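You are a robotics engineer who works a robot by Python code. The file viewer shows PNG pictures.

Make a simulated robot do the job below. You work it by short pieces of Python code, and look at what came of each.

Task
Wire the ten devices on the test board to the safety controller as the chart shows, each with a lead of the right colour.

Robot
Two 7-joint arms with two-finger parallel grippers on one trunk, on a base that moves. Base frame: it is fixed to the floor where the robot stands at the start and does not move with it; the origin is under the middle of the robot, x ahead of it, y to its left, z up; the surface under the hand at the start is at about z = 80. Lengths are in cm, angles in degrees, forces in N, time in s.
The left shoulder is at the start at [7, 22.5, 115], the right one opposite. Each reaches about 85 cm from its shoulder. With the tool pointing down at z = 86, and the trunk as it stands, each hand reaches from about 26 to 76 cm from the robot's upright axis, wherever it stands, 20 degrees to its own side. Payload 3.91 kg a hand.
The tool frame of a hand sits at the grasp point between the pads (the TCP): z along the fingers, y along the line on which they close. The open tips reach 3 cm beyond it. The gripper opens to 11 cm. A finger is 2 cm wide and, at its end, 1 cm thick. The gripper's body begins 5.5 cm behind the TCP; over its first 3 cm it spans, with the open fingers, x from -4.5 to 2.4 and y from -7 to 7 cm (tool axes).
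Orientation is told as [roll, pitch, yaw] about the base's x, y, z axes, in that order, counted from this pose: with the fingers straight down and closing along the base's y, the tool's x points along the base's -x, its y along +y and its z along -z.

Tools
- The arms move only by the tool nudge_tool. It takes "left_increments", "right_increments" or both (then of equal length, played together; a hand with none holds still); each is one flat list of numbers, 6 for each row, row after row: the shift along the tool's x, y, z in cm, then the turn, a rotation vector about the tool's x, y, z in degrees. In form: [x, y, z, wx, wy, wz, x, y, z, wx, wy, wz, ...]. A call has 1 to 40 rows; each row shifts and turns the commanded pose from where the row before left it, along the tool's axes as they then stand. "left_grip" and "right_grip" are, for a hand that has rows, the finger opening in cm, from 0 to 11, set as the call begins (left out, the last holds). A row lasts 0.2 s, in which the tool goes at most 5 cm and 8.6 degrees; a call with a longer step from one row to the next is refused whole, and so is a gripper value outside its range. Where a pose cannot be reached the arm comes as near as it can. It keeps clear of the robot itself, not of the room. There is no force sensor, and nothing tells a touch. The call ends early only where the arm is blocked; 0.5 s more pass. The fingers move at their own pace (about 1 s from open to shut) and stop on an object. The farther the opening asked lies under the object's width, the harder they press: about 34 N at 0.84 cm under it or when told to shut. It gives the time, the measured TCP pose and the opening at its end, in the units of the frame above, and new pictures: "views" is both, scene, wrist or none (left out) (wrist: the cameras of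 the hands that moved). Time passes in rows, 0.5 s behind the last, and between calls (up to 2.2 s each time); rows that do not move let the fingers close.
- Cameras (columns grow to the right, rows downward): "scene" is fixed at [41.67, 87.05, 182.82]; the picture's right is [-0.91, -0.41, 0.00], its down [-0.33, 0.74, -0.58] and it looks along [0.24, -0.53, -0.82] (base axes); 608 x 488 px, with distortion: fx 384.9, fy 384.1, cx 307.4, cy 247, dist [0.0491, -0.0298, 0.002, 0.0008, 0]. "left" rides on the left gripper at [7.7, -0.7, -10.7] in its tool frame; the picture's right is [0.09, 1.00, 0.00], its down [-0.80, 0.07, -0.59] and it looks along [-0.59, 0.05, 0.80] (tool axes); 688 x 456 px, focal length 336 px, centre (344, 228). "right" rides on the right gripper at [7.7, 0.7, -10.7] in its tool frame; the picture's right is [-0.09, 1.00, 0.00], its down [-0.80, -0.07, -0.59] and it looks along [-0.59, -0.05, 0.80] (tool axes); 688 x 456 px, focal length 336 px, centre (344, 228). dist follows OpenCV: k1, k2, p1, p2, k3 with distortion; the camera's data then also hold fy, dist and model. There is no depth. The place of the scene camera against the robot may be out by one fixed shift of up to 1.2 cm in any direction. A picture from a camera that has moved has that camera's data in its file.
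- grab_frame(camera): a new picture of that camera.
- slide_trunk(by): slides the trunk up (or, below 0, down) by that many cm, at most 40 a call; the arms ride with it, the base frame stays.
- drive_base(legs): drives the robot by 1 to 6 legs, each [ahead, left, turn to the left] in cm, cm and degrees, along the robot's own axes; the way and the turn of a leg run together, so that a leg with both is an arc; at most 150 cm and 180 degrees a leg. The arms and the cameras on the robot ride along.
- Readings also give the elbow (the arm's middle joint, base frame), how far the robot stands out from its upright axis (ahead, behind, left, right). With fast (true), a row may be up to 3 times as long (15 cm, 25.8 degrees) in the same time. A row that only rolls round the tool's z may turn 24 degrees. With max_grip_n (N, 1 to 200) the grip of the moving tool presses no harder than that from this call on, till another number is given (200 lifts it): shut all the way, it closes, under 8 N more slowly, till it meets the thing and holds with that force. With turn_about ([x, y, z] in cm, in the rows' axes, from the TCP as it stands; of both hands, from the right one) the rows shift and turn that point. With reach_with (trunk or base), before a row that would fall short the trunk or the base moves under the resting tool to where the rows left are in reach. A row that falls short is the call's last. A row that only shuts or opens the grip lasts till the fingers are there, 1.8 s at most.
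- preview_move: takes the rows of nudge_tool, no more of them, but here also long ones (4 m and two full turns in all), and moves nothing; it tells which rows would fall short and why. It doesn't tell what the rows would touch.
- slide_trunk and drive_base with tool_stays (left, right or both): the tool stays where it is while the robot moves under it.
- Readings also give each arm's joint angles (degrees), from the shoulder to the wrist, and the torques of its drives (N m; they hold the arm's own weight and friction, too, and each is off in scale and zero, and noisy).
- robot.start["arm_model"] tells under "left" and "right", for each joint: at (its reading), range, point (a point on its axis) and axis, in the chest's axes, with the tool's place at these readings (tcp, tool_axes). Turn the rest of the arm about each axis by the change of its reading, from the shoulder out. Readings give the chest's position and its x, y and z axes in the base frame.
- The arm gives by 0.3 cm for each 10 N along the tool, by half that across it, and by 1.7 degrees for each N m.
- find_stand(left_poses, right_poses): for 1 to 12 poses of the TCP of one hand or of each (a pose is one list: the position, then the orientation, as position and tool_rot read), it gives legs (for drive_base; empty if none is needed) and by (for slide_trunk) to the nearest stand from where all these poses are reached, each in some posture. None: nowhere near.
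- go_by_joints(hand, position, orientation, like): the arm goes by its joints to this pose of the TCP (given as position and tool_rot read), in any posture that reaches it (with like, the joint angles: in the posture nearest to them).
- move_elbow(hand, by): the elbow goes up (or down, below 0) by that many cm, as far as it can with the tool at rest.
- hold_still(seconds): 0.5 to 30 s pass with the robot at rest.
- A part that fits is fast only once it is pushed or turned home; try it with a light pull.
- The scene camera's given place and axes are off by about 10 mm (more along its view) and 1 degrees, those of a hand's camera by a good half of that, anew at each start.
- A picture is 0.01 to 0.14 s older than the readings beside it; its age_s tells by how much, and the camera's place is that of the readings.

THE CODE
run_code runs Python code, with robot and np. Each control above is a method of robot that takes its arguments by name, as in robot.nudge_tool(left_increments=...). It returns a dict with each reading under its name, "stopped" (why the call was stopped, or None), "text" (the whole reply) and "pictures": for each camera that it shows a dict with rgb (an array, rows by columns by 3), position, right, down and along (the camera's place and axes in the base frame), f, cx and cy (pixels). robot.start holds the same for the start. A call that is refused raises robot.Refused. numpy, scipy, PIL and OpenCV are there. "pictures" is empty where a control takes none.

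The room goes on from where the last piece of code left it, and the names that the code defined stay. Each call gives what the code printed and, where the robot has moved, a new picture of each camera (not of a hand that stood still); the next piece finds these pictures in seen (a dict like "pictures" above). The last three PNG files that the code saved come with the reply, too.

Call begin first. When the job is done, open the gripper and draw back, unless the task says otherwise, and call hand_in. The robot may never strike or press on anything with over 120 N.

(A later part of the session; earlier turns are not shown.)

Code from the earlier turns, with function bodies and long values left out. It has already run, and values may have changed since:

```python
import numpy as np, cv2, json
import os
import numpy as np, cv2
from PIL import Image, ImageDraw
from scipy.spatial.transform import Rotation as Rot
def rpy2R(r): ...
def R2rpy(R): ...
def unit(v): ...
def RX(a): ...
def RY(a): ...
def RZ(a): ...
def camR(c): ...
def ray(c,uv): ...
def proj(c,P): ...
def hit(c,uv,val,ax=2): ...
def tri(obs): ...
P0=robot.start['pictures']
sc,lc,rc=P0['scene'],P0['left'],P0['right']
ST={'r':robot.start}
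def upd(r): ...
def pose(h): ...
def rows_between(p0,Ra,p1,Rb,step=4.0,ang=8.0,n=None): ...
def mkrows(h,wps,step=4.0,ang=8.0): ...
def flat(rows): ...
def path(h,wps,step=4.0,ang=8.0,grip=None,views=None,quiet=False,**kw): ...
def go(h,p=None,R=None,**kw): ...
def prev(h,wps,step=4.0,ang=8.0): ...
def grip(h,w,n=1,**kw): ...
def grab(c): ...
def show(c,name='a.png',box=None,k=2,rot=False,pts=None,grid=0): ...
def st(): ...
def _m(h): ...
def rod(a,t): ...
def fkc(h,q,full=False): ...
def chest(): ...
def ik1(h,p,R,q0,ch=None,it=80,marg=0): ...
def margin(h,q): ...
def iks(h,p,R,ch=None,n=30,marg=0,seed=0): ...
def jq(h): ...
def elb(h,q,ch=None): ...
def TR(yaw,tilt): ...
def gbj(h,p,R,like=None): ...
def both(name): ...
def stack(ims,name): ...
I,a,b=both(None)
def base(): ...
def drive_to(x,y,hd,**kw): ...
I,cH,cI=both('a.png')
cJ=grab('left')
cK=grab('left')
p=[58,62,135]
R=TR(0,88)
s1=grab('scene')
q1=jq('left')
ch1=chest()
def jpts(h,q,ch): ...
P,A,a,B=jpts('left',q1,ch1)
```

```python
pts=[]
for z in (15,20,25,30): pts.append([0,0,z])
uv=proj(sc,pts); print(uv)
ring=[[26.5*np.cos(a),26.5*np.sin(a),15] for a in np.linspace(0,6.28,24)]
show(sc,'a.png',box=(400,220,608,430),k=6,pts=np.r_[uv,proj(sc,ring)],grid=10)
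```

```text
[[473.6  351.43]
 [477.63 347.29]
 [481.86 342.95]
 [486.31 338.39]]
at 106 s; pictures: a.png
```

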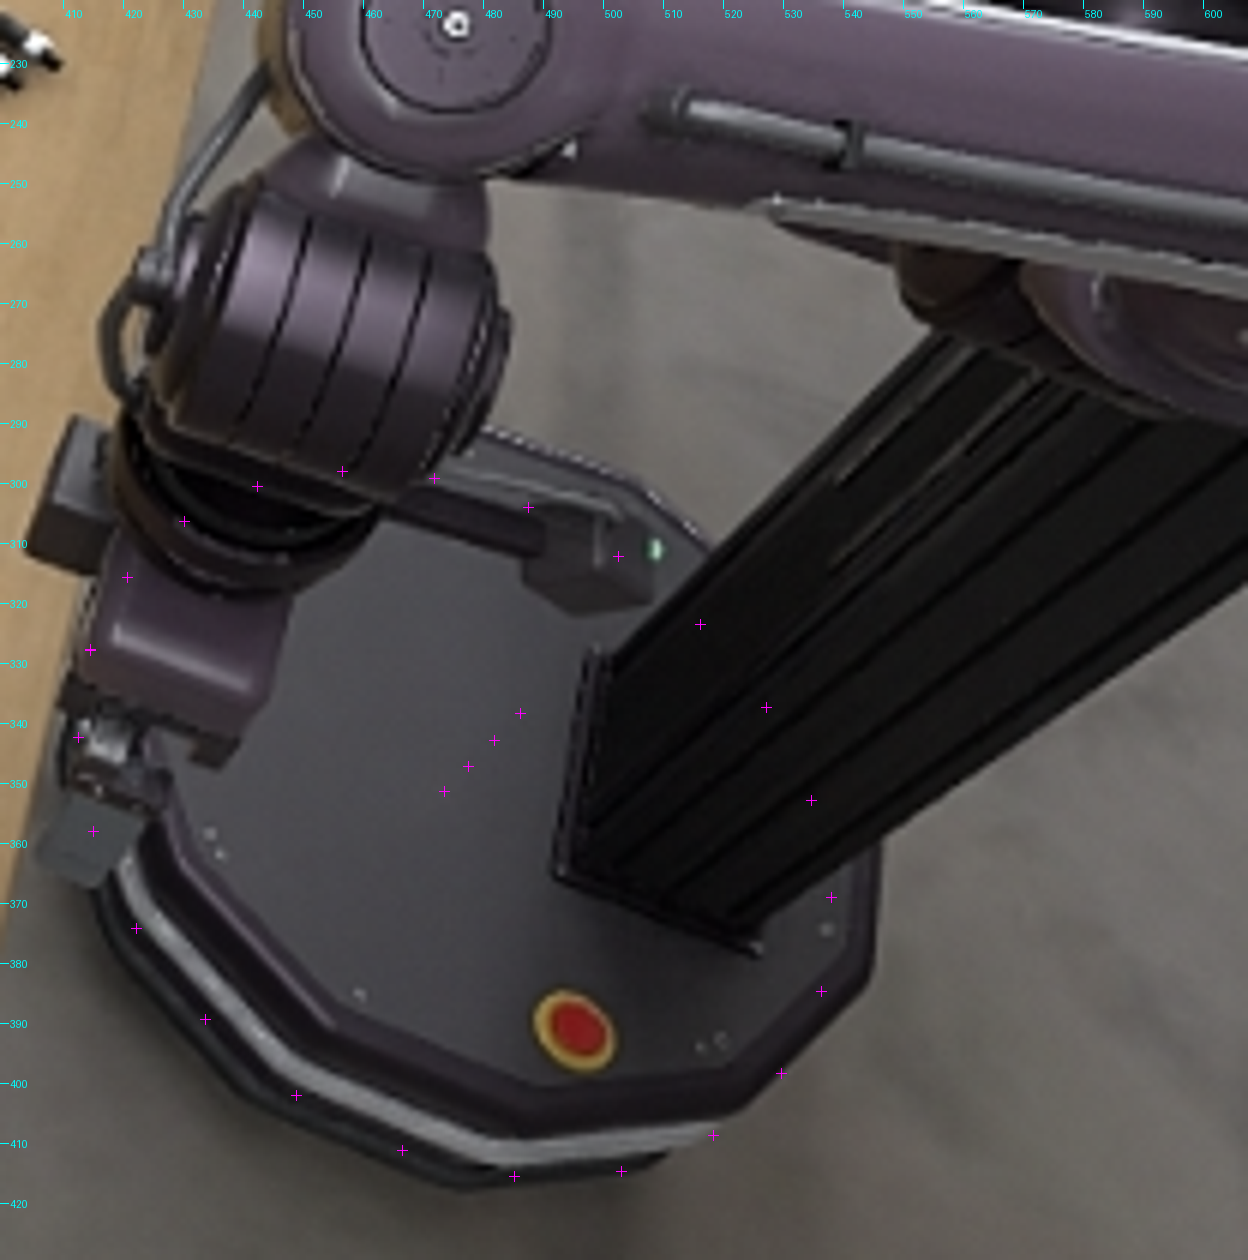

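```python
for z in (20,24,28):
    print(z,[hit(sc,uv,z) for uv in [(502,329),(497,363),(522,373),(483,292),(488,404)]])
print('front edge',[hit(sc,uv,79.4) for uv in [(448,167),(417,300),(377,487)]])
# legs / shelf from the low view
print(a.shape if hasattr(a,'shape') else type(a))
cl=b   # right cam low picture
print(cl['position'],'leg',hit(cl,(291,12),0),'rear leg',hit(cl,(395,74),0))
for z in (15,20,25): print(z,hit(cl,(378,97),z),hit(cl,(688,27),z))
print(hit(P0['left'],(300,35),79.4),hit(P0['left'],(610,48),79.4))
```

```text
20 [array([ -8.29, -13.08,  20.  ]), array([-8.51,  3.59, 20.  ]), array([-18.43,   3.59,  20.  ]), array([  2.41, -28.69,  20.  ]), array([-7.66, 21.99, 20.  ])]
24 [array([ -7.06, -10.62,  24.  ]), array([-7.28,  5.64, 24.  ]), array([-16.95,   5.65,  24.  ]), array([  3.37, -25.84,  24.  ]), array([-6.45, 23.59, 24.  ])]
28 [array([-5.83, -8.16, 28.  ]), array([-6.05,  7.69, 28.  ]), array([-15.48,   7.7 ,  28.  ]), array([  4.34, -23.  ,  28.  ]), array([-5.24, 25.18, 28.  ])]
front edge [array([ 38.13, -36.45,  79.4 ]), array([33.98, 24.38, 79.4 ]), array([30.24, 74.26, 79.4 ])]
(3,)
[-44.17  -4.69  60.85] leg [ 44.12 -46.68   0.  ] rear leg [100.04 -26.97   0.  ]
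15 [ 81.44 -31.04  15.  ] [74.26 56.66 15.  ]
20 [ 67.74 -28.17  20.  ] [61.35 49.97 20.  ]
25 [ 54.04 -25.3   25.  ] [48.43 43.28 25.  ]
[31.81 45.85 79.4 ] [29.8  83.78 79.4 ]
at 106 s; pictures: none, as the robot has not moved
```

```python
lib4 = r'''
# board frame: origin at board's front-left-bottom corner, u into wall, v to left
ENV=dict(o=np.array([81.6,73.2,0.]),ang=3.2,tz=79.4,wall=20.3,thick=1.3,bv=-4.5,bu0=13.3,bz0=82.2,bu1=1.6,bz1=120.)
def toB(P): return (np.atleast_2d(P)-ENV['o'])@RZ(ENV['ang'])
def frB(P): return np.array(P,float)@RZ(ENV['ang']).T+ENV['o']
def sdbox(P,lo,hi):
    lo=np.array(lo);hi=np.array(hi);q=np.abs(P-(lo+hi)/2)-(hi-lo)/2
    return np.linalg.norm(np.maximum(q,0),axis=1)+np.minimum(q.max(1),0)
def sdenv(Pw):
    P=toB(Pw);E=ENV;D={}
    D['board']=sdbox(P,[0,-92,70],[E['thick'],0,142.5])
    D['dev']=sdbox(P,[-6.2,-89,94],[0,-2.5,109])
    D['ctrl']=sdbox(P,[-6.2,-70,79],[0,-22,90])
    D['wall']=E['wall']-P[:,0]
    D['table']=np.where(P[:,0]>-54,P[:,2]-E['tz'],50)
    D['foot']=sdbox(P,[0,E['bv']-1.3,70],[15.4,E['bv']+1.3,E['bz0']])
    a=np.array([E['bu0'],E['bv'],E['bz0']]);b=np.array([E['bu1'],E['bv'],E['bz1']]);d=unit(b-a);n=np.cross([0,1,0],d)
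    Q=np.c_[(P-a)@n,P[:,1]-E['bv'],(P-a)@d]
    D['brace']=sdbox(Q,[-.9,-.9,0],[.9,.9,np.linalg.norm(b-a)])
    a=np.array([-16.2,0,79.5]);d=unit([14.6,0,26]);n=np.cross([0,1,0],d)
    Q=np.c_[(P-a)@n,P[:,1],(P-a)@d]
    D['card']=np.minimum(sdbox(Q,[-.3,25,0],[.3,67,30.3]),sdbox(P,[-6,25,79],[3,67,97]))
    return D
def spheres(h,q,ch,w=2.0):
    P,A,a,B=jpts(h,q,ch); a=a+ch[1]@np.array([.42,.38,-.1]); P=P+ch[1]@np.array([.42,.38,-.1]); S=[]
    for t in np.linspace(0,1,6): S.append((P[1]+(P[3]-P[1])*t,5.2,'upper'))
    for t in np.linspace(0,1,11): S.append((P[3]+(P[4]-P[3])*t,4.2,'fore'))
    for s in(-1.2,1.2): S.append((P[4]+A[4]*s,4.2,'j5')); S.append((P[5]+A[5]*s,4.1,'j6'))
    S.append(((P[4]+P[5])/2,3.6,'l5'))
    T=[((0,0,-13),3.6,'fl'),((0,0,-15.5),3.6,'fl'),((-2.9,0,-7.6),2.2,'box'),((8.1,0,-11.3),2.3,'cam'),((5.5,0,-13.5),1.2,'camb')]
    for y in(-4.3,-2.1,0,2.1,4.3):
        for z in(-7.4,-9.5): T.append(((0,y,z),2.6,'body'))
    for s in(-1,1):
        for z in(-5,-3,-1): T.append(((0,s*(w/2+.7),z),1.1,'fin'))
    for p,r,n in T: S.append((a+B@np.array(p),r,n))
    return np.array([s[0] for s in S]),np.array([s[1] for s in S]),[s[2] for s in S],a,B
def clear(h,q,ch=None,w=2.0,top=3):
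    C,r,N,a,B=spheres(h,q,ch if ch is not None else chest(),w);D=sdenv(C);L={}
    for k,d in D.items():
        d=d-r
        for i in range(len(d)): L[(N[i],k)]=min(L.get((N[i],k),99),d[i])
    return [(round(float(v),1),)+k for k,v in sorted(L.items(),key=lambda t:t[1])[:top]]
def chest_at(x,y,hd,z): return (np.array([x+.35,y+.1,z]),RZ(hd))
def jpts(h,q,ch):
    a,B,P,A=fkc(h,q,True); c,C=ch; return c+P@C.T, A@C.T, c+C@a, C@B
'''
open('lib4.py','w').write(lib4); exec(lib4)
for z in (130,140):
    ch=chest_at(28,47,-25,z)
    for p,R in [([90,84,108],TR(-85,30)),([66,86,118],TR(-20,30))]:
        S=iks('left',p,R,ch=ch,n=30,marg=3)
        for q in S[:6]: print(z,p,np.round(q),elb('left',q,ch),clear('left',q,ch,11))
```

```text
130 [90, 84, 108] [148.  51. 135.  73.  42.  60.  92.] [ 63.64  81.86 144.54] [(3.5, 'fin', 'wall'), (4.0, 'body', 'wall'), (7.0, 'j6', 'wall')]
130 [90, 84, 108] [-20. 103.   2.  64. -72.  49.  12.] [ 60.01  89.08 136.04] [(3.5, 'fin', 'wall'), (4.0, 'body', 'wall'), (5.8, 'j6', 'wall')]
130 [90, 84, 108] [-20. 103.   3.  64. -73.  49.  12.] [ 60.04  89.08 135.95] [(3.5, 'fin', 'wall'), (4.0, 'body', 'wall'), (5.8, 'j6', 'wall')]
130 [90, 84, 108] [-20. 103.   3.  64. -73.  49.  12.] [ 60.04  89.09 135.92] [(3.5, 'fin', 'wall'), (4.0, 'body', 'wall'), (5.8, 'j6', 'wall')]
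130 [90, 84, 108] [130.  47. 128.  63.  76.  47. 116.] [ 67.64  78.71 141.68] [(3.5, 'fin', 'wall'), (4.0, 'body', 'wall'), (6.5, 'j6', 'wall')]
130 [90, 84, 108] [-53. 134. -54.  61.  80.  43. 118.] [ 68.23  78.19 141.04] [(3.5, 'fin', 'wall'), (4.0, 'body', 'wall'), (6.4, 'j6', 'wall')]
130 [66, 86, 118] [154.  11.  74. 134.  70.  27. 119.] [ 58.22  66.12 156.45] [(16.3, 'fin', 'card'), (17.1, 'fin', 'dev'), (18.0, 'fin', 'board')]
130 [66, 86, 118] [145.  14.  71. 133.  80.  24. 121.] [ 62.18  65.98 153.87] [(16.3, 'fin', 'card'), (17.1, 'upper', 'board'), (17.1, 'fin', 'dev')]
140 [90, 84, 108] [-44. 101.  11.  64. -50.  50.  22.] [ 61.31  88.73 143.09] [(3.5, 'fin', 'wall'), (4.0, 'body', 'wall'), (5.8, 'j6', 'wall')]
140 [90, 84, 108] [  99.   83. -120.   58.  -67.   42.    9.] [ 61.32  88.91 139.97] [(3.5, 'fin', 'wall'), (4.0, 'body', 'wall'), (5.8, 'j6', 'wall')]
140 [90, 84, 108] [  96.   83. -118.   58.  -68.   42.    9.] [ 61.31  88.92 139.84] [(3.5, 'fin', 'wall'), (4.0, 'body', 'wall'), (5.8, 'j6', 'wall')]
140 [90, 84, 108] [-51.  99.  21.  63. -56.  48.  18.] [ 61.28  88.85 142.18] [(3.5, 'fin', 'wall'), (4.0, 'body', 'wall'), (5.8, 'j6', 'wall')]
140 [90, 84, 108] [113.  53. 142.  58.  68.  42. 108.] [ 69.15  79.73 145.56] [(3.5, 'fin', 'wall'), (4.0, 'body', 'wall'), (6.6, 'j6', 'wall')]
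140 [90, 84, 108] [-63. 126. -37.  60.  62.  45. 103.] [ 68.53  80.42 146.35] [(3.5, 'fin', 'wall'), (4.0, 'body', 'wall'), (6.7, 'j6', 'wall')]
140 [66, 86, 118] [149.  28.  84. 134.  65.  10. 108.] [ 62.07  73.29 162.31] [(16.3, 'fin', 'card'), (17.1, 'fin', 'dev'), (18.0, 'fin', 'board')]
140 [66, 86, 118] [134.  29.  85. 133.  79.   5. 111.] [ 66.98  71.73 157.86] [(15.6, 'upper', 'board'), (16.3, 'fin', 'card'), (16.4, 'fore', 'board')]
140 [66, 86, 118] [133.  29.  85. 133.  81.   5. 111.] [ 67.44  71.59 157.3 ] [(14.9, 'upper', 'board'), (15.7, 'fore', 'board'), (16.3, 'fin', 'card')]
140 [66, 86, 118] [132.  29.  85. 132.  81.   5. 111.] [ 67.53  71.55 157.19] [(14.7, 'upper', 'board'), (15.6, 'fore', 'board'), (16.3, 'fin', 'card')]
at 106 s; pictures: none, as the robot has not moved
```

```python
drive_to(-4,47,-25)
p=[40,88,114];R=TR(-40,25)
S=iks('left',p,R,n=40,marg=2)
for q in S[:8]: print(np.round(q),elb('left',q))
print(pose('left')[0],jq('left'),pose('right')[0])
print(prev('left',[([52,70,122],TR(-25,50)),(p,R)]))
```

```text
base [ -4.1   46.85 -25.1 ]
[134.  37. 102. 113.  66.  11. 108.] [ 35.4   74.61 157.7 ]
[ 61. 135. -93. 116. -38.  21.  63.] [  5.78  91.93 151.73]
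[ 95. 137. -99. 113. -67.  10.  52.] [  2.87  92.68 140.13]
[ 104.  138. -100.  111.  -74.    7.   50.] [  2.94  92.28 136.9 ]
[ 106.  138. -100.  111.  -76.    6.   49.] [  3.    92.14 136.14]
[ 106.  138. -100.  111.  -76.    6.   49.] [  3.01  92.13 136.06]
[-21. 140. -80. 115.  41.  20.  98.] [ 27.9   79.55 162.4 ]
[-27. 140. -79. 115.  47.  18. 101.] [ 29.77  78.37 161.68]
[ 67.79  34.38 135.06] [-58.4 139.6  39.5 103.1   6.6 -52.5 120.7] [  4.84  -7.57 115.82]
every row is in reach
at 109 s; pictures: scene, right, left
```

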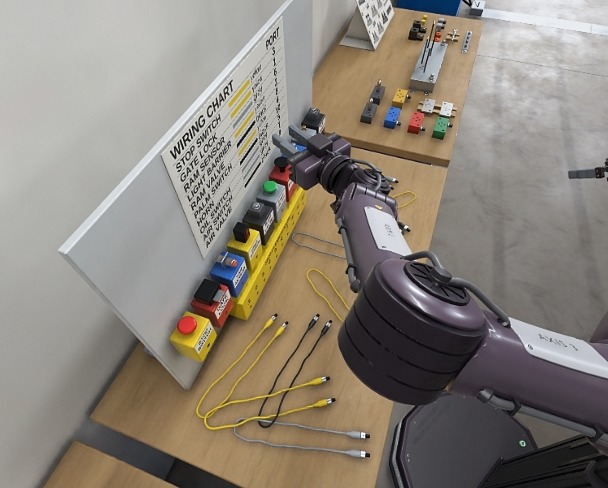

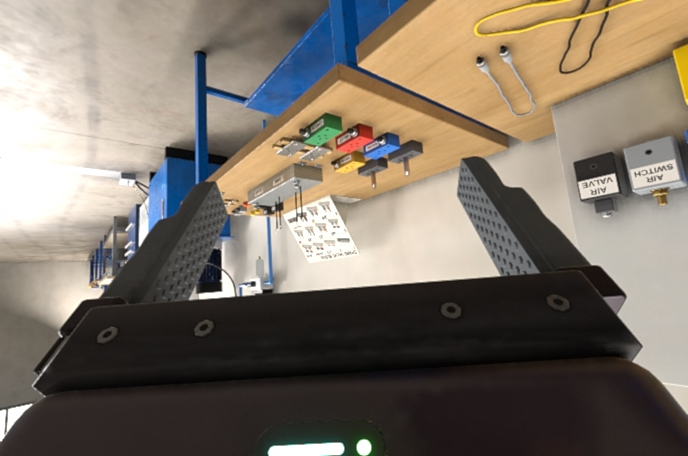

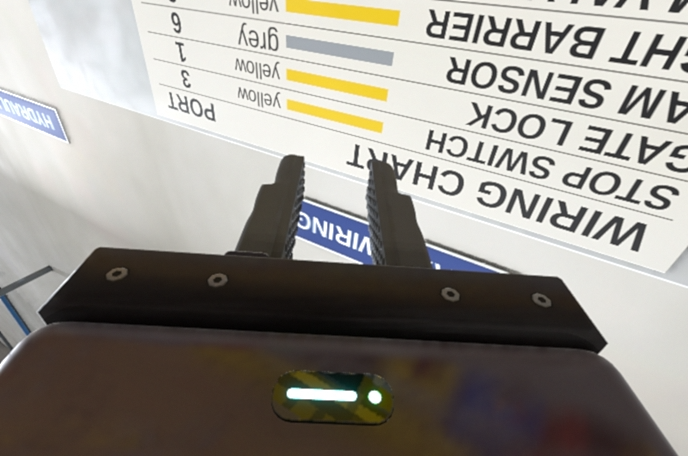

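```python
r=path('left',[([52,70,122],TR(-25,50)),(p,R)],grip=8)
print(jq('left'),ST['r']['left_elbow'])
drive_to(24,45,-25)
st(); print(clear('left',jq('left'),w=8))
```

```text
left at [ 40.03  87.93 113.62] [-0.1, -25.3, -40.2] err [ 0.03 -0.07 -0.38] 0.4 w 8.06
[-66.3  40.8  78.7 110.8 -81.8   2.   47.6] [3.37, 91.67, 133.24]
base [ 24.23  44.91 -25.2 ]
stopped None
time_s 116.2
left_position [67.99, 86.13, 113.8]
left_tool_rot [-0.1, -25.3, -40.2]
left_width 8.06
left_joint angles [-66.3, 40.8, 78.8, 110.8, -81.9, 2.1, 47.6]
left_joint torques [-2.5, 5.93, 9.39, 2.32, 0.45, 0.2, -0.02]
left_elbow [31.36, 89.81, 133.13]
right_position [32.92, -9.4, 115.69]
right_tool_rot [0.0, -44.8, -44.4]
right_width 11.01
right_joint angles [79.6, 137.0, -108.9, 143.0, -20.6, -25.5, 93.4]
right_joint torques [-1.12, 2.18, 7.82, 2.42, 1.41, -0.11, 0.0]
right_elbow [-6.92, 10.75, 145.37]
trunk travel left (down, up) [-91.6, 2.4]
robot x, y, heading [24.23, 44.91, -25.2]
stands out [35.9, 26.5, 64.2, 52.5]
chest position [24.2, 45.13, 142.13]
[(12.9, 'fin', 'card'), (16.1, 'body', 'card'), (16.3, 'fin', 'dev')]
at 116 s; pictures: scene, right, left
```

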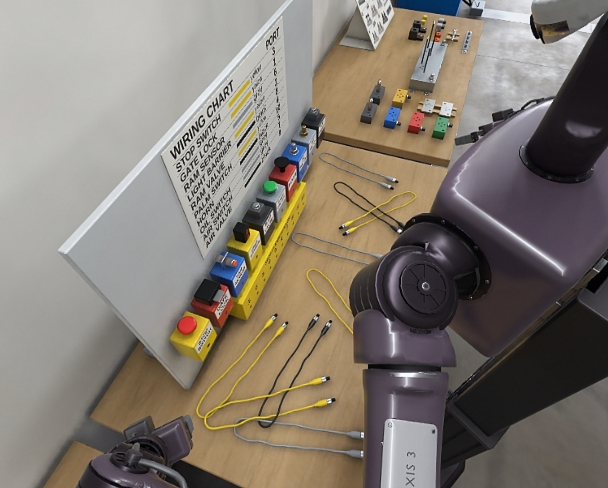

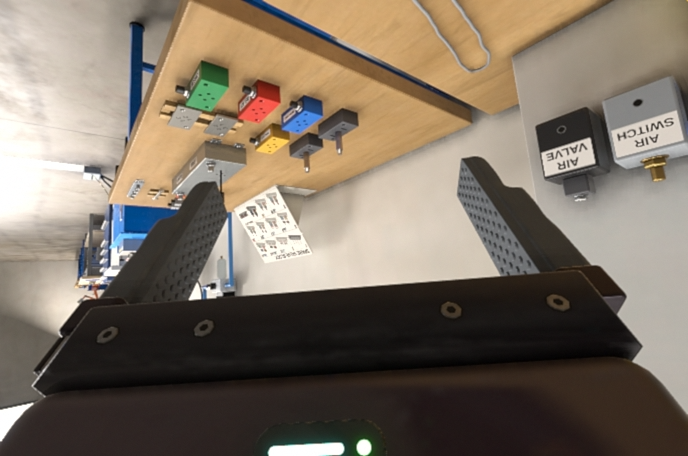

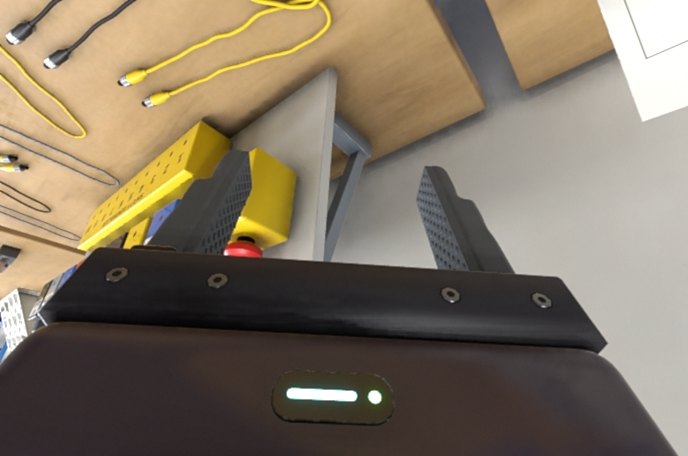

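```python
def safe_go(h,p1,R1,step=5,ang=12,minc=1.5,w=None,verbose=True):
    p0,Ra=pose(h);p1=np.array(p1,float);rv=Rot.from_matrix(Ra.T@R1).as_rotvec()
    n=max(1,int(np.ceil(max(np.linalg.norm(p1-p0)/step,np.degrees(np.linalg.norm(rv))/ang))))
    for i in range(1,n+1):
        p=p0+(p1-p0)*i/n;R=Ra@Rot.from_rotvec(rv*i/n).as_matrix();ww=ST['r'][h+'_width']
        q,e=ik1(h,p-chest()[1]@np.array([.42,.38,-.1]),R,jq(h));cl=clear(h,q,w=ww)
        if cl[0][0]<minc: print('would be close',p,cl,e); return False
        go(h,p,R,step=2.5,ang=6,quiet=True)
        cl=clear(h,jq(h),w=ww)
        if verbose: print(pose(h)[0],np.round(jq(h)),cl)
        if ST['r']['stopped'] or np.linalg.norm(pose(h)[0]-p)>1 or cl[0][0]<minc: return False
    return True
ok=safe_go('left',[89,84,111],TR(-85,22))
cL=grab('left'); show(cL,'a.png',box=(0,0,688,300),grid=20)
```

```text
[ 72.08  85.78 113.21] [-65.  51.  75. 102. -81.   5.  41.] [(11.3, 'fin', 'card'), (13.9, 'body', 'card'), (14.1, 'box', 'board')]
[ 76.48  85.15 112.67] [-64.  62.  70.  92. -79.   8.  34.] [(11.2, 'box', 'board'), (11.7, 'fin', 'card'), (12.3, 'fin', 'board')]
[ 80.6   84.87 112.08] [-54.  73.  57.  79. -80.  12.  23.] [(9.9, 'box', 'board'), (10.5, 'fin', 'board'), (11.4, 'cam', 'card')]
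[ 84.95  84.29 111.54] [-52.  88.  42.  66. -74.  25.  16.] [(9.5, 'box', 'board'), (9.5, 'fin', 'board'), (9.9, 'body', 'wall')]
[ 88.96  84.27 111.02] [-60. 106.  27.  54. -59.  47.  16.] [(5.3, 'body', 'wall'), (6.2, 'fin', 'wall'), (7.1, 'j6', 'wall')]
at 122 s; pictures: scene, left, a.png
```

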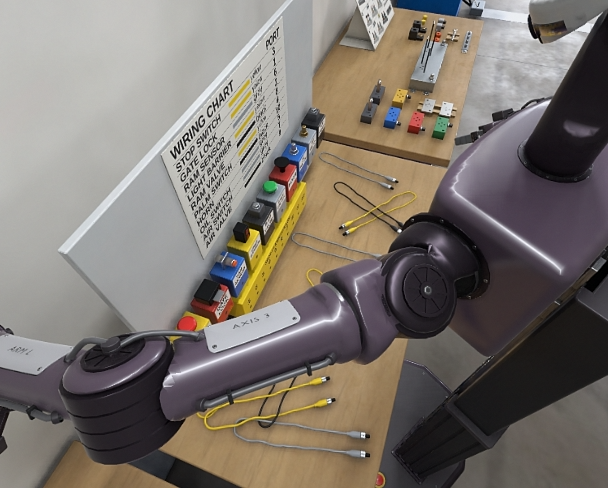

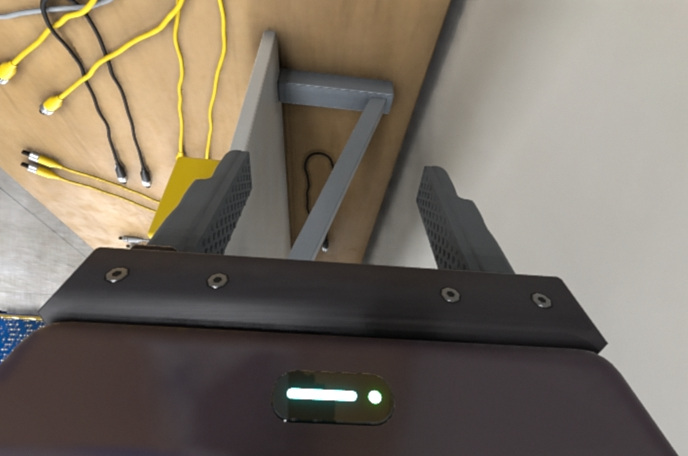

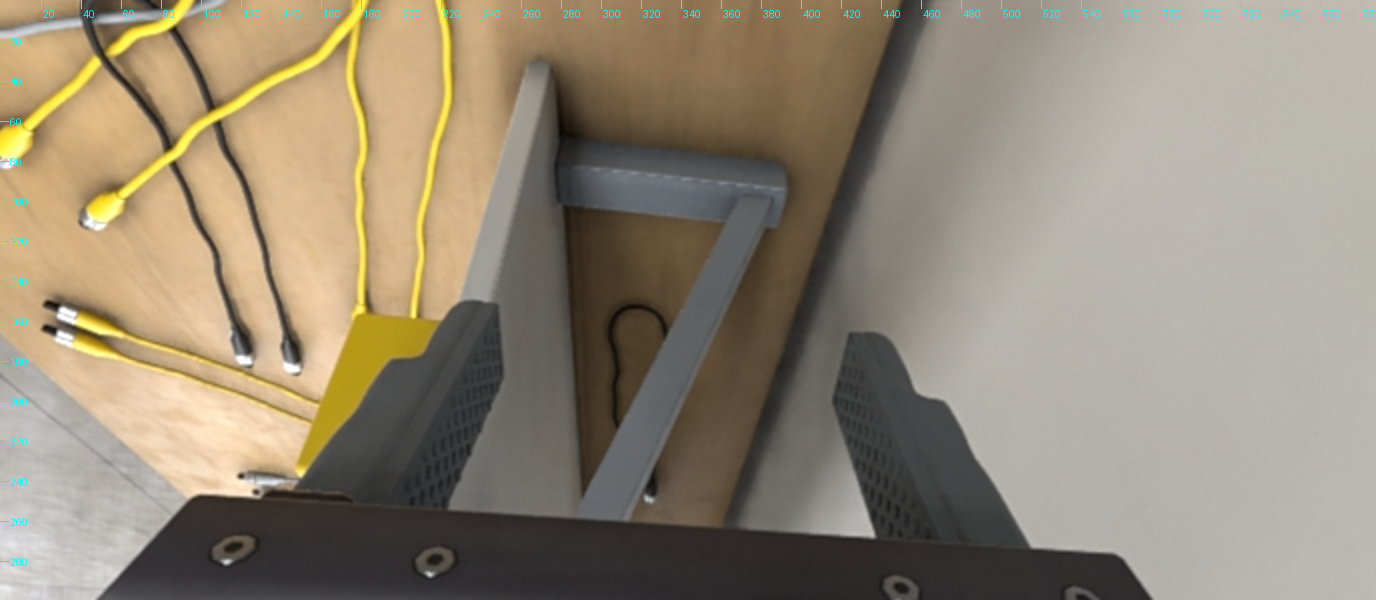

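```python
print('loop',hit(cL,(318,153),79.6),toB(hit(cL,(318,153),79.6)))
ok=safe_go('left',[89,83,96],TR(-85,35),verbose=False)
print(pose('left')[0],clear('left',jq('left'),w=8))
cM=grab('left'); show(cM,'a.png',box=(180,0,520,280),k=4,grid=10)
show(cL,'b.png',box=(180,0,520,280),k=4,grid=10)
show(cl,'c.png',box=(250,0,688,150),k=3,grid=10)
```

```text
loop [88.43 55.62 79.6 ] [[  5.84 -17.93  79.6 ]]
left at [ 88.85  83.58 104.81] [0.1, -27.5, -85.4] err [-0.13 -0.05  1.3 ] 0.9 w 8.06
[ 88.85  83.58 104.81] [(5.3, 'body', 'wall'), (6.3, 'fin', 'wall'), (7.5, 'j6', 'wall')]
at 124 s; pictures: scene, left, a.png, b.png, c.png
```

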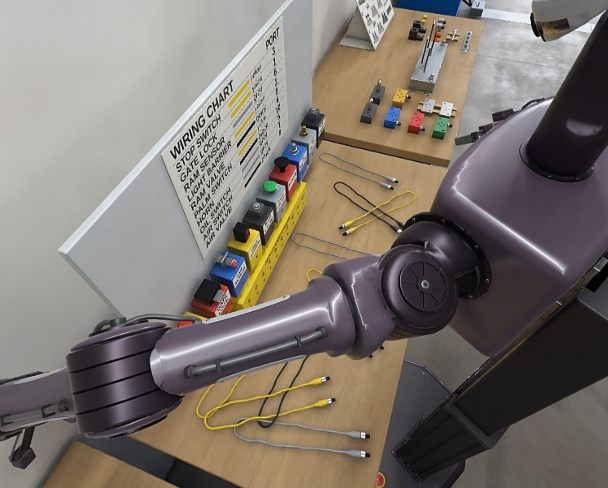

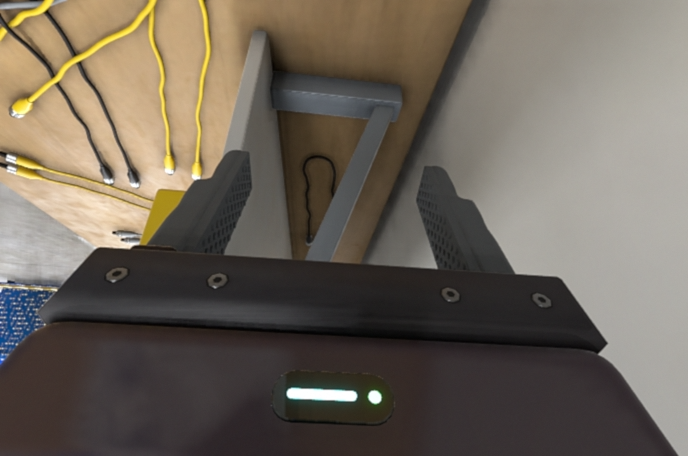

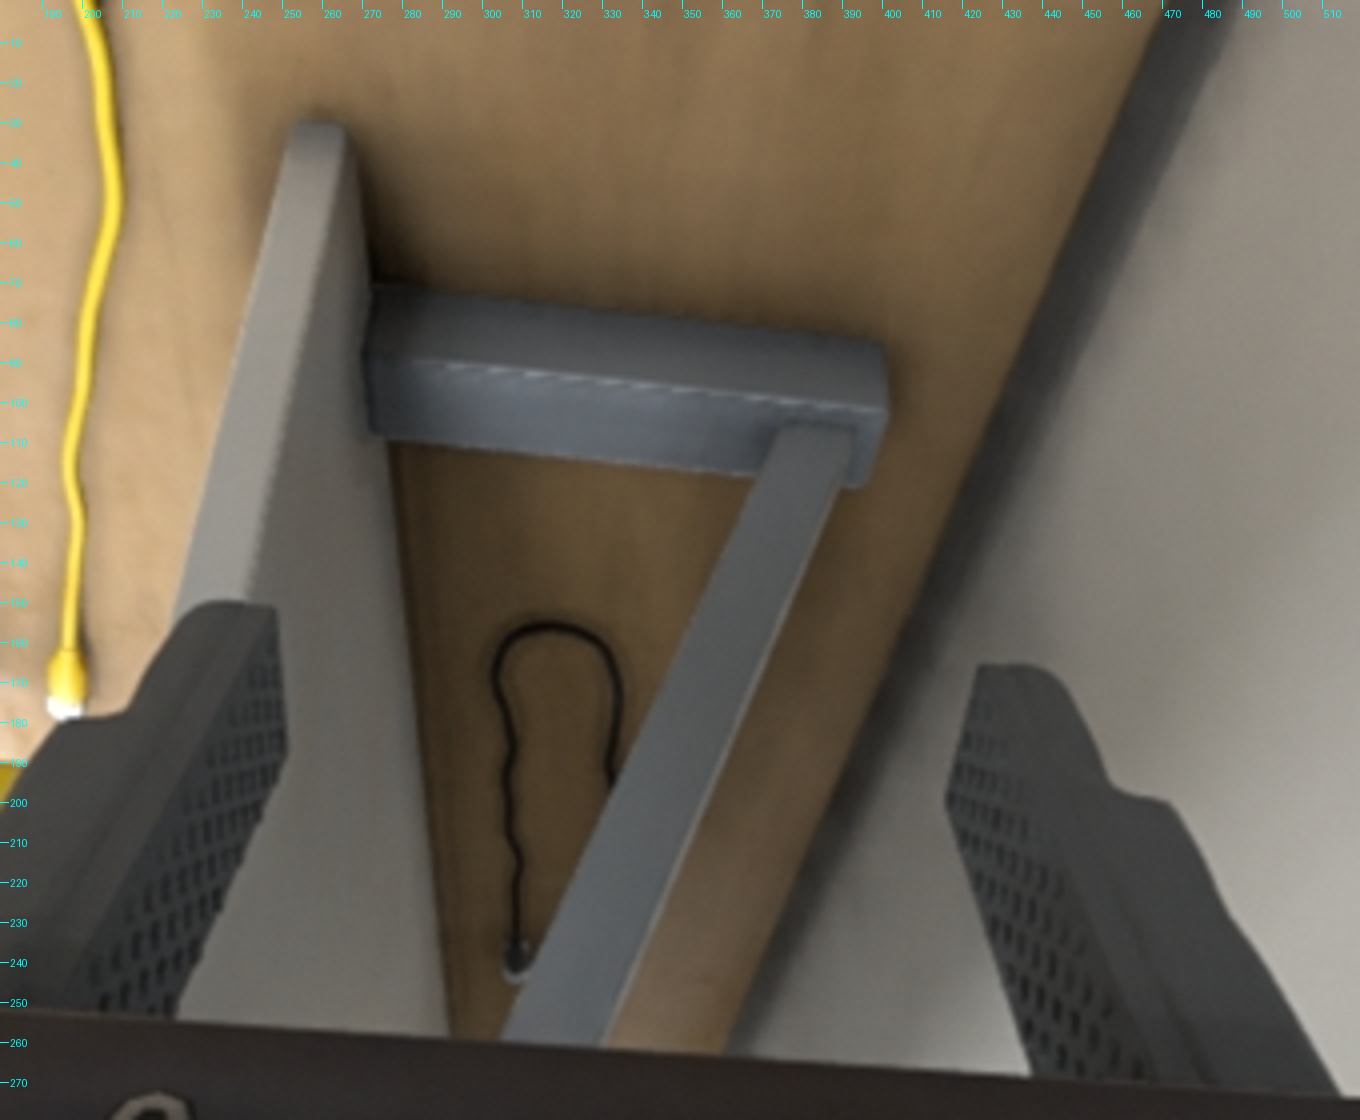

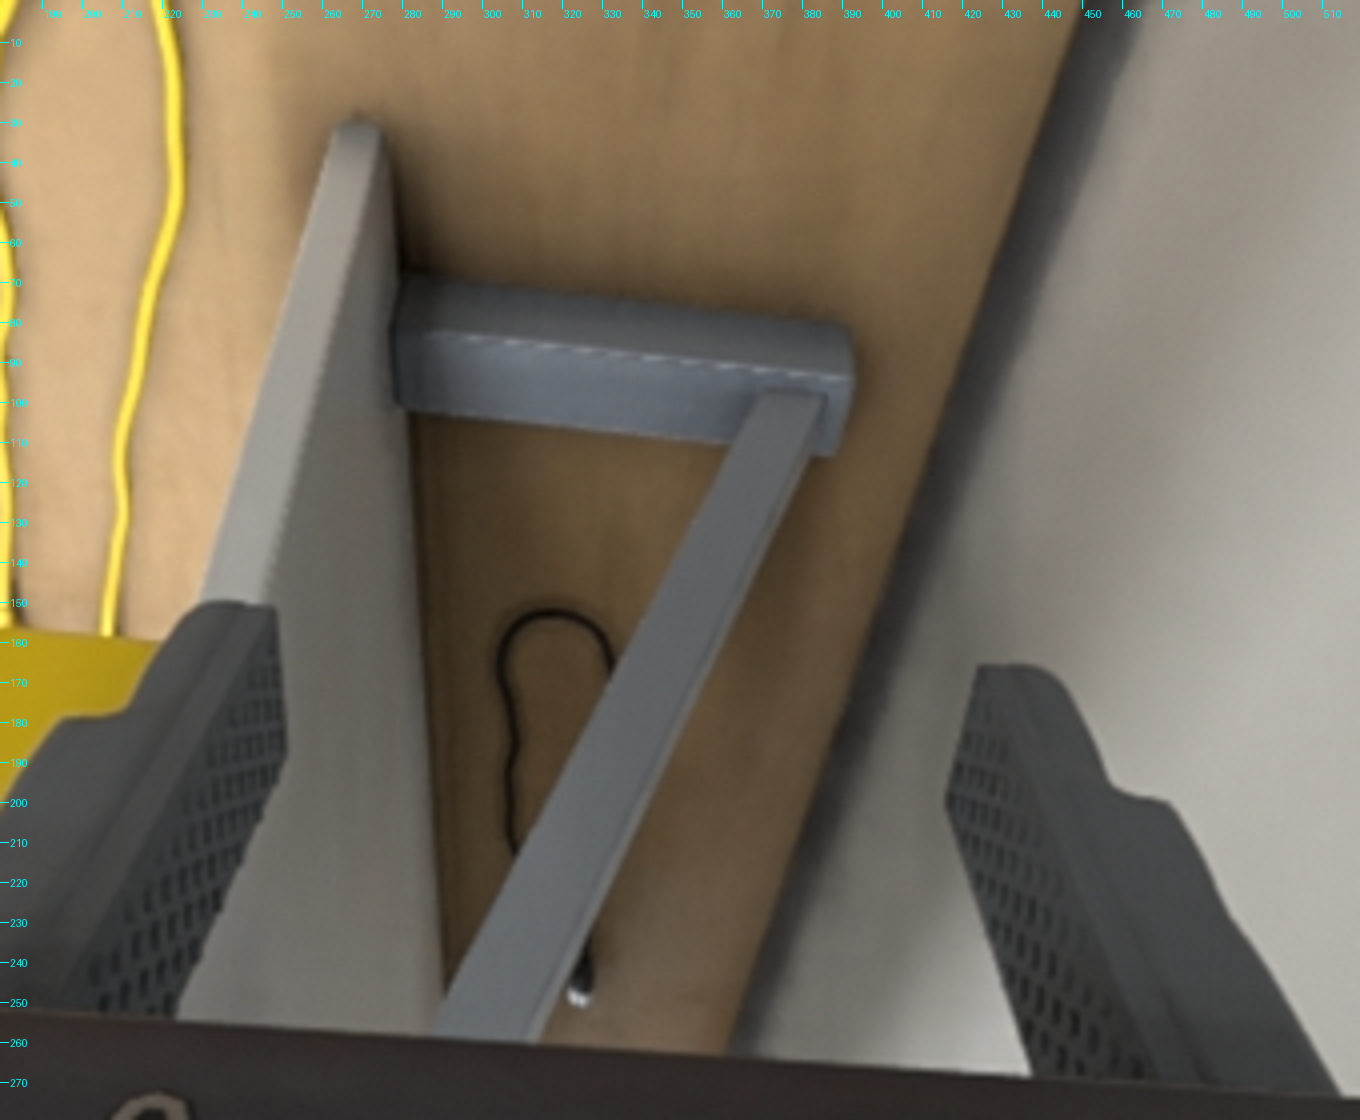

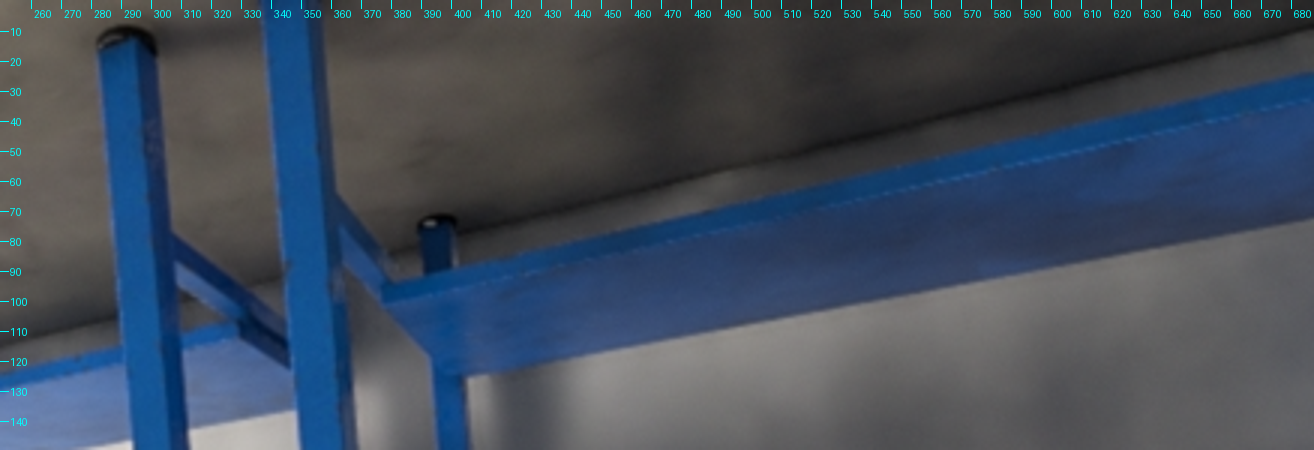

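```python
print(ST['r']['text'][-600:])
for tz in (79.2,79.6):
  print('tz',tz)
  for n,a_,b_ in [('loop',(317,156),(317,152.5)),('bfront',(252,30),(263,31)),('bback',(265,30),(274,31)),('foot0',(272,70),(279,67)),('foot1',(400,85),(391,82)),('tbl',(469,0),(449,0)),('tbl2',(360,262),(359,262))]:
    print(n,toB(hit(cM,a_,tz)),toB(hit(cL,b_,tz)))
for n,a_,b_ in [('foot top out',(401,102),(393,94)),('foot top in',(395,121),(388,113)),('foot top b',(273,108),(279,101)),('brace in',(374,106),(369,97)),('brace out',(393,107),(385,98)),('loop',(317,156),(317,152.5))]:
    P,e=tri([(cM,a_),(cL,b_)]); print(n,toB(P),e, toB(hit(cM,a_,82.3)))
for uv in [(385,84),(405,79),(500,56),(680,10)]: print('wall',toB(hit(cl,uv,0)))
print('rear leg',toB(hit(cl,(395,72),0)),'leg',toB(hit(cl,(291,10),0)))
print(sorted(os.listdir('pics'))[:80])
```

```text
3 cm and 1.0 degrees)
right_position: [32.84, -9.24, 115.79]
right_tool_rot: [0.0, -44.8, -44.5]
right_width: 11.01
right_joint angles: [79.6, 137.1, -109.5, 142.9, -20.0, -25.5, 92.8]
right_joint torques: [-1.1, 1.93, 7.88, 2.14, 1.43, -0.14, 0.07]
right_elbow: [-7.18, 10.62, 145.45]
left joints allow a turn about the tool's z of: [230.0, -120.0]
trunk travel left (down, up): [-91.6, 2.4]
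robot x, y, heading: [24.23, 44.91, -25.2]
stands out: [47.8, 26.5, 75.9, 52.5]
chest position: [24.35, 45.07, 142.37]
chest axes: [[0.905, -0.4253, -0.0016], [0.4253, 0.905, -0.0009], [0.0018, 0.0001, 1.0]]
tz 79.2
loop [[  5.91 -18.66  79.2 ]] [[  5.66 -18.25  79.2 ]]
bfront [[-1.03 -0.08 79.2 ]] [[-1.21  0.18 79.2 ]]
bback [[ 0.25  0.09 79.2 ]] [[ 0.04  0.33 79.2 ]]
foot0 [[ 0.53 -4.43 79.2 ]] [[ 0.36 -4.03 79.2 ]]
foot1 [[14.87 -4.49 79.2 ]] [[14.61 -4.26 79.2 ]]
tbl [[18.58  5.2  79.2 ]] [[18.42  5.81 79.2 ]]
tbl2 [[ 18.73 -61.75  79.2 ]] [[ 18.18 -56.71  79.2 ]]
tz 79.6
loop [[  5.93 -18.15  79.6 ]] [[  5.68 -17.84  79.6 ]]
bfront [[-0.93  0.2  79.6 ]] [[-1.13  0.4  79.6 ]]
bback [[ 0.33  0.36 79.6 ]] [[ 0.11  0.56 79.6 ]]
foot0 [[ 0.61 -4.1  79.6 ]] [[ 0.43 -3.77 79.6 ]]
foot1 [[14.77 -4.16 79.6 ]] [[14.54 -4.   79.6 ]]
tbl [[18.43  5.41 79.6 ]] [[18.3   5.97 79.6 ]]
tbl2 [[ 18.58 -60.69  79.6 ]] [[ 18.06 -55.91  79.6 ]]
foot top out [[14.28 -2.56 83.96]] [0.02012894922032278, 0.020128949220330022] [[14.75 -4.06 82.3 ]]
foot top in [[14.35 -5.45 83.75]] [0.03508846641180994, 0.03508846641180532] [[14.79 -6.9  82.3 ]]
foot top b [[ 0.92 -5.87 83.29]] [0.12058414596383472, 0.12058414596388112] [[ 0.83 -6.88 82.3 ]]
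brace in [[11.52 -2.82 84.64]] [0.04834909378109842, 0.048349093781108445] [[11.98 -5.02 82.3 ]]
brace out [[13.4  -2.68 84.66]] [0.08193951986253678, 0.08193951986256424] [[14.07 -4.87 82.3 ]]
loop [[  5.84 -16.53  80.87]] [0.1244833353045509, 0.12448333530456104] [[  6.02 -14.69  82.3 ]]
wall [[  20.75 -107.59    0.  ]]
wall [[ 20.3  -98.35   0.  ]]
wall [[ 19.16 -60.24   0.  ]]
wall [[15.68 -7.11  0.  ]]
rear leg [[  10.9  -100.58    0.  ]] leg [[ -44.89 -117.13   -0.  ]]
['000_left.json', '000_left.png', '000_right.json', '000_right.png', '000_scene.json', '000_scene.png', '001_left.json', '001_left.png', '001_right.json', '001_right.png', '001_scene.json', '001_scene.png', '004_left.json', '004_left.png', '004_right.json', '004_right.png', '004_scene.json', '004_scene.png', '007_left.json', '007_left.png', '008_left.json', '008_left.png', '008_right.json', '008_right.png', '008_scene.json', '008_scene.png', '010_left.json', '010_left.png', '012_left.json', '012_left.png', '014_left.json', '014_left.png', '015_left.json', '015_left.png', '015_right.json', '015_right.png', '015_scene.json', '015_scene.png', '018_left.json', '018_left.png', '020_left.json', '020_left.png', '021_scene.json', '021_scene.png', '022_left.json', '022_left.png', '022_right.json', '022_right.png', '022_scene.json', '022_scene.png', '024_left.json', '024_left.png', '024_right.json', '024_right.png', '024_scene.json', '024_scene.png', '027_left.json', '027_left.png', '028_right.json', '028_right.png', '029_scene.json', '029_scene.png', '030_left.json', '030_left.png', '031_right.json', '031_right.png', '032_scene.json', '032_scene.png', '033_left.json', '033_left.png', '034_right.json', '034_right.png', '035_left.json', '035_left.png', '035_right.json', '035_right.png', '035_scene.json', '035_scene.png',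 '036_scene.json', '036_scene.png']
at 124 s; pictures: none, as the robot has not moved
```

```python
import glob
def loadpic(n):
    j=json.load(open('pics/'+n+'.json')); return j
print(loadpic('010_left'))
for f in sorted(glob.glob('pics/*_left.json')):
    j=json.load(open(f))
    if j['position'][2]>118 and j['along'][2]>0.1: print(f,j['position'],j['along'])
```

```text
{'position': [38.75, 29.15, 123.12], 'right': [-0.0134, 0.9965, -0.0831], 'down': [-0.522, 0.0639, 0.8505], 'along': [0.8528, 0.0546, 0.5193], 'f': 335.5, 'cx': 344.0, 'cy': 228.0, 'age_s': 0.034}
pics/010_left.json [38.75, 29.15, 123.12] [0.8528, 0.0546, 0.5193]
pics/097_left.json [47.15, 60.96, 127.72] [0.8252, 0.0491, 0.5627]
pics/100_left.json [57.66, 38.51, 127.58] [0.7657, -0.3044, 0.5666]
at 124 s; pictures: none, as the robot has not moved
```

```python
def loadpic(n):
    j=json.load(open('pics/'+n+'.json')); j={k:(np.array(v) if isinstance(v,list) else v) for k,v in j.items()}; j['rgb']=np.array(Image.open('pics/'+n+'.png').convert('RGB')); return j
u1=loadpic('010_left');u2=loadpic('097_left')
show(u1,'a.png',box=(120,130,660,290),k=3,grid=10);show(u2,'b.png',box=(0,100,480,260),k=3,grid=10)
```

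```text
at 124 s; pictures: a.png, b.png
```

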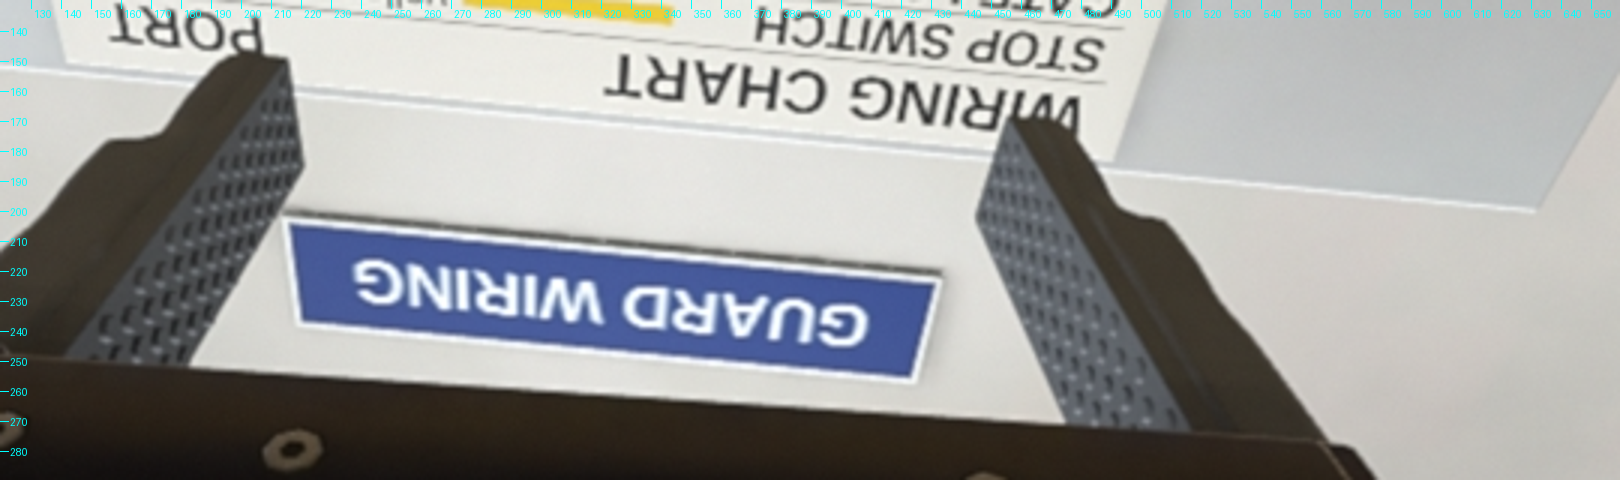

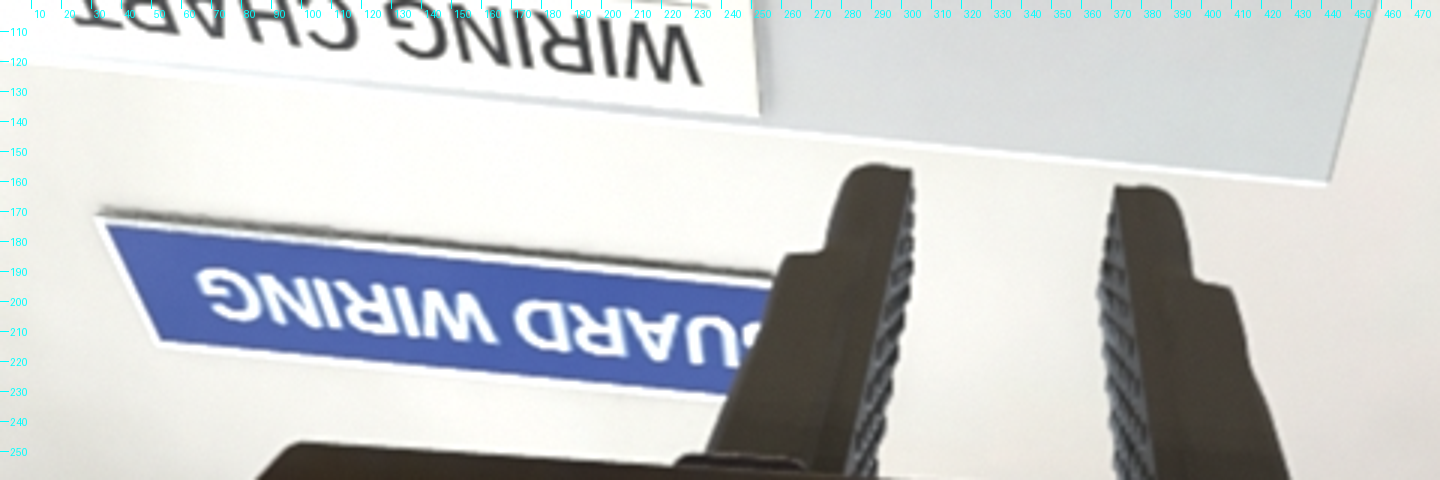

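```python
for n,a_,b_ in [('sign',(215.5,204),(35,174.3)),('sign2',(220,236),(53,212.6)),('btop',(631,199),(442.5,160.5))]:
    P,e=tri([(u1,a_),(u2,b_)]); print(n,toB(P),e)
ENV.update(o=frB([-1.0,0.2,0]),tz=79.4,wall=21.2,bv=-5.7,bu0=14.0,bz0=82.4)
print(ENV, toB(hit(cM,(317,156),79.6)))
# brace check from cM / cL at v=-4.8 plane
def hitB(c,uv,val,ax):
    o,d=ray(c,uv);o=toB(o)[0];d=d@RZ(ENV['ang']);return o+d*(val-o[ax])/d[ax]
for c_,uvs in [(cM,[(374,106),(304,259),(393,107),(330,260)]),(cL,[(369,97),(288,257),(385,98),(311,259)])]:
    print([hitB(c_,uv,-4.9,1) for uv in uvs])
```

```text
sign [[ 21.27 -70.55 160.47]] [0.09140195324544186, 0.09140195324545297]
sign2 [[ 21.07 -70.4  169.03]] [0.12369066693312056, 0.12369066693310782]
btop [[  0.4   -0.06 141.5 ]] [0.08662223205561914, 0.08662223205559202]
{'o': array([80.59, 73.34,  0.  ]), 'ang': 3.2, 'tz': 79.4, 'wall': 21.2, 'thick': 1.3, 'bv': -5.7, 'bu0': 14.0, 'bz0': 82.4, 'bu1': 1.6, 'bz1': 120.0} [[  6.93 -18.35  79.6 ]]
[array([12.92, -4.9 , 82.64]), array([  6.98,  -4.9 , 100.82]), array([15.02, -4.9 , 82.48]), array([  9.14,  -4.9 , 100.75])]
[array([12.81, -4.9 , 82.11]), array([  5.53,  -4.9 , 104.98]), array([14.84, -4.9 , 81.95]), array([  7.53,  -4.9 , 105.  ])]
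at 124 s; pictures: none, as the robot has not moved
```

```python
from scipy.optimize import minimize
print('front edge',toB(hit(sc,(448,167),79.4)),toB(hit(sc,(417,300),79.4)),toB(hit(P0['left'],(300,35),79.4)),toB(hit(P0['left'],(610,48),79.4)),toB(hit(P0['left'],(635,48),79.4)))
# legs from low left picture
lowL=[f for f in sorted(glob.glob('pics/*_left.json')) if json.load(open(f))['position'][2]<70]
ul=loadpic(lowL[0][5:-5]); print(ul['position'],toB(hit(ul,(299,127),0)),toB(hit(ul,(347,143),0)))
```

```text
front edge [[ -48.52 -107.26   79.4 ]] [[-49.27 -46.28  79.4 ]] [[-50.24 -24.72  79.4 ]] [[-50.12  13.25  79.4 ]] [[-50.23  16.32  79.4 ]]
[-49.3   51.79  61.44] [[-44.52   7.21   0.  ]] [[-43.8   23.83  -0.  ]]
at 124 s; pictures: none, as the robot has not moved
```

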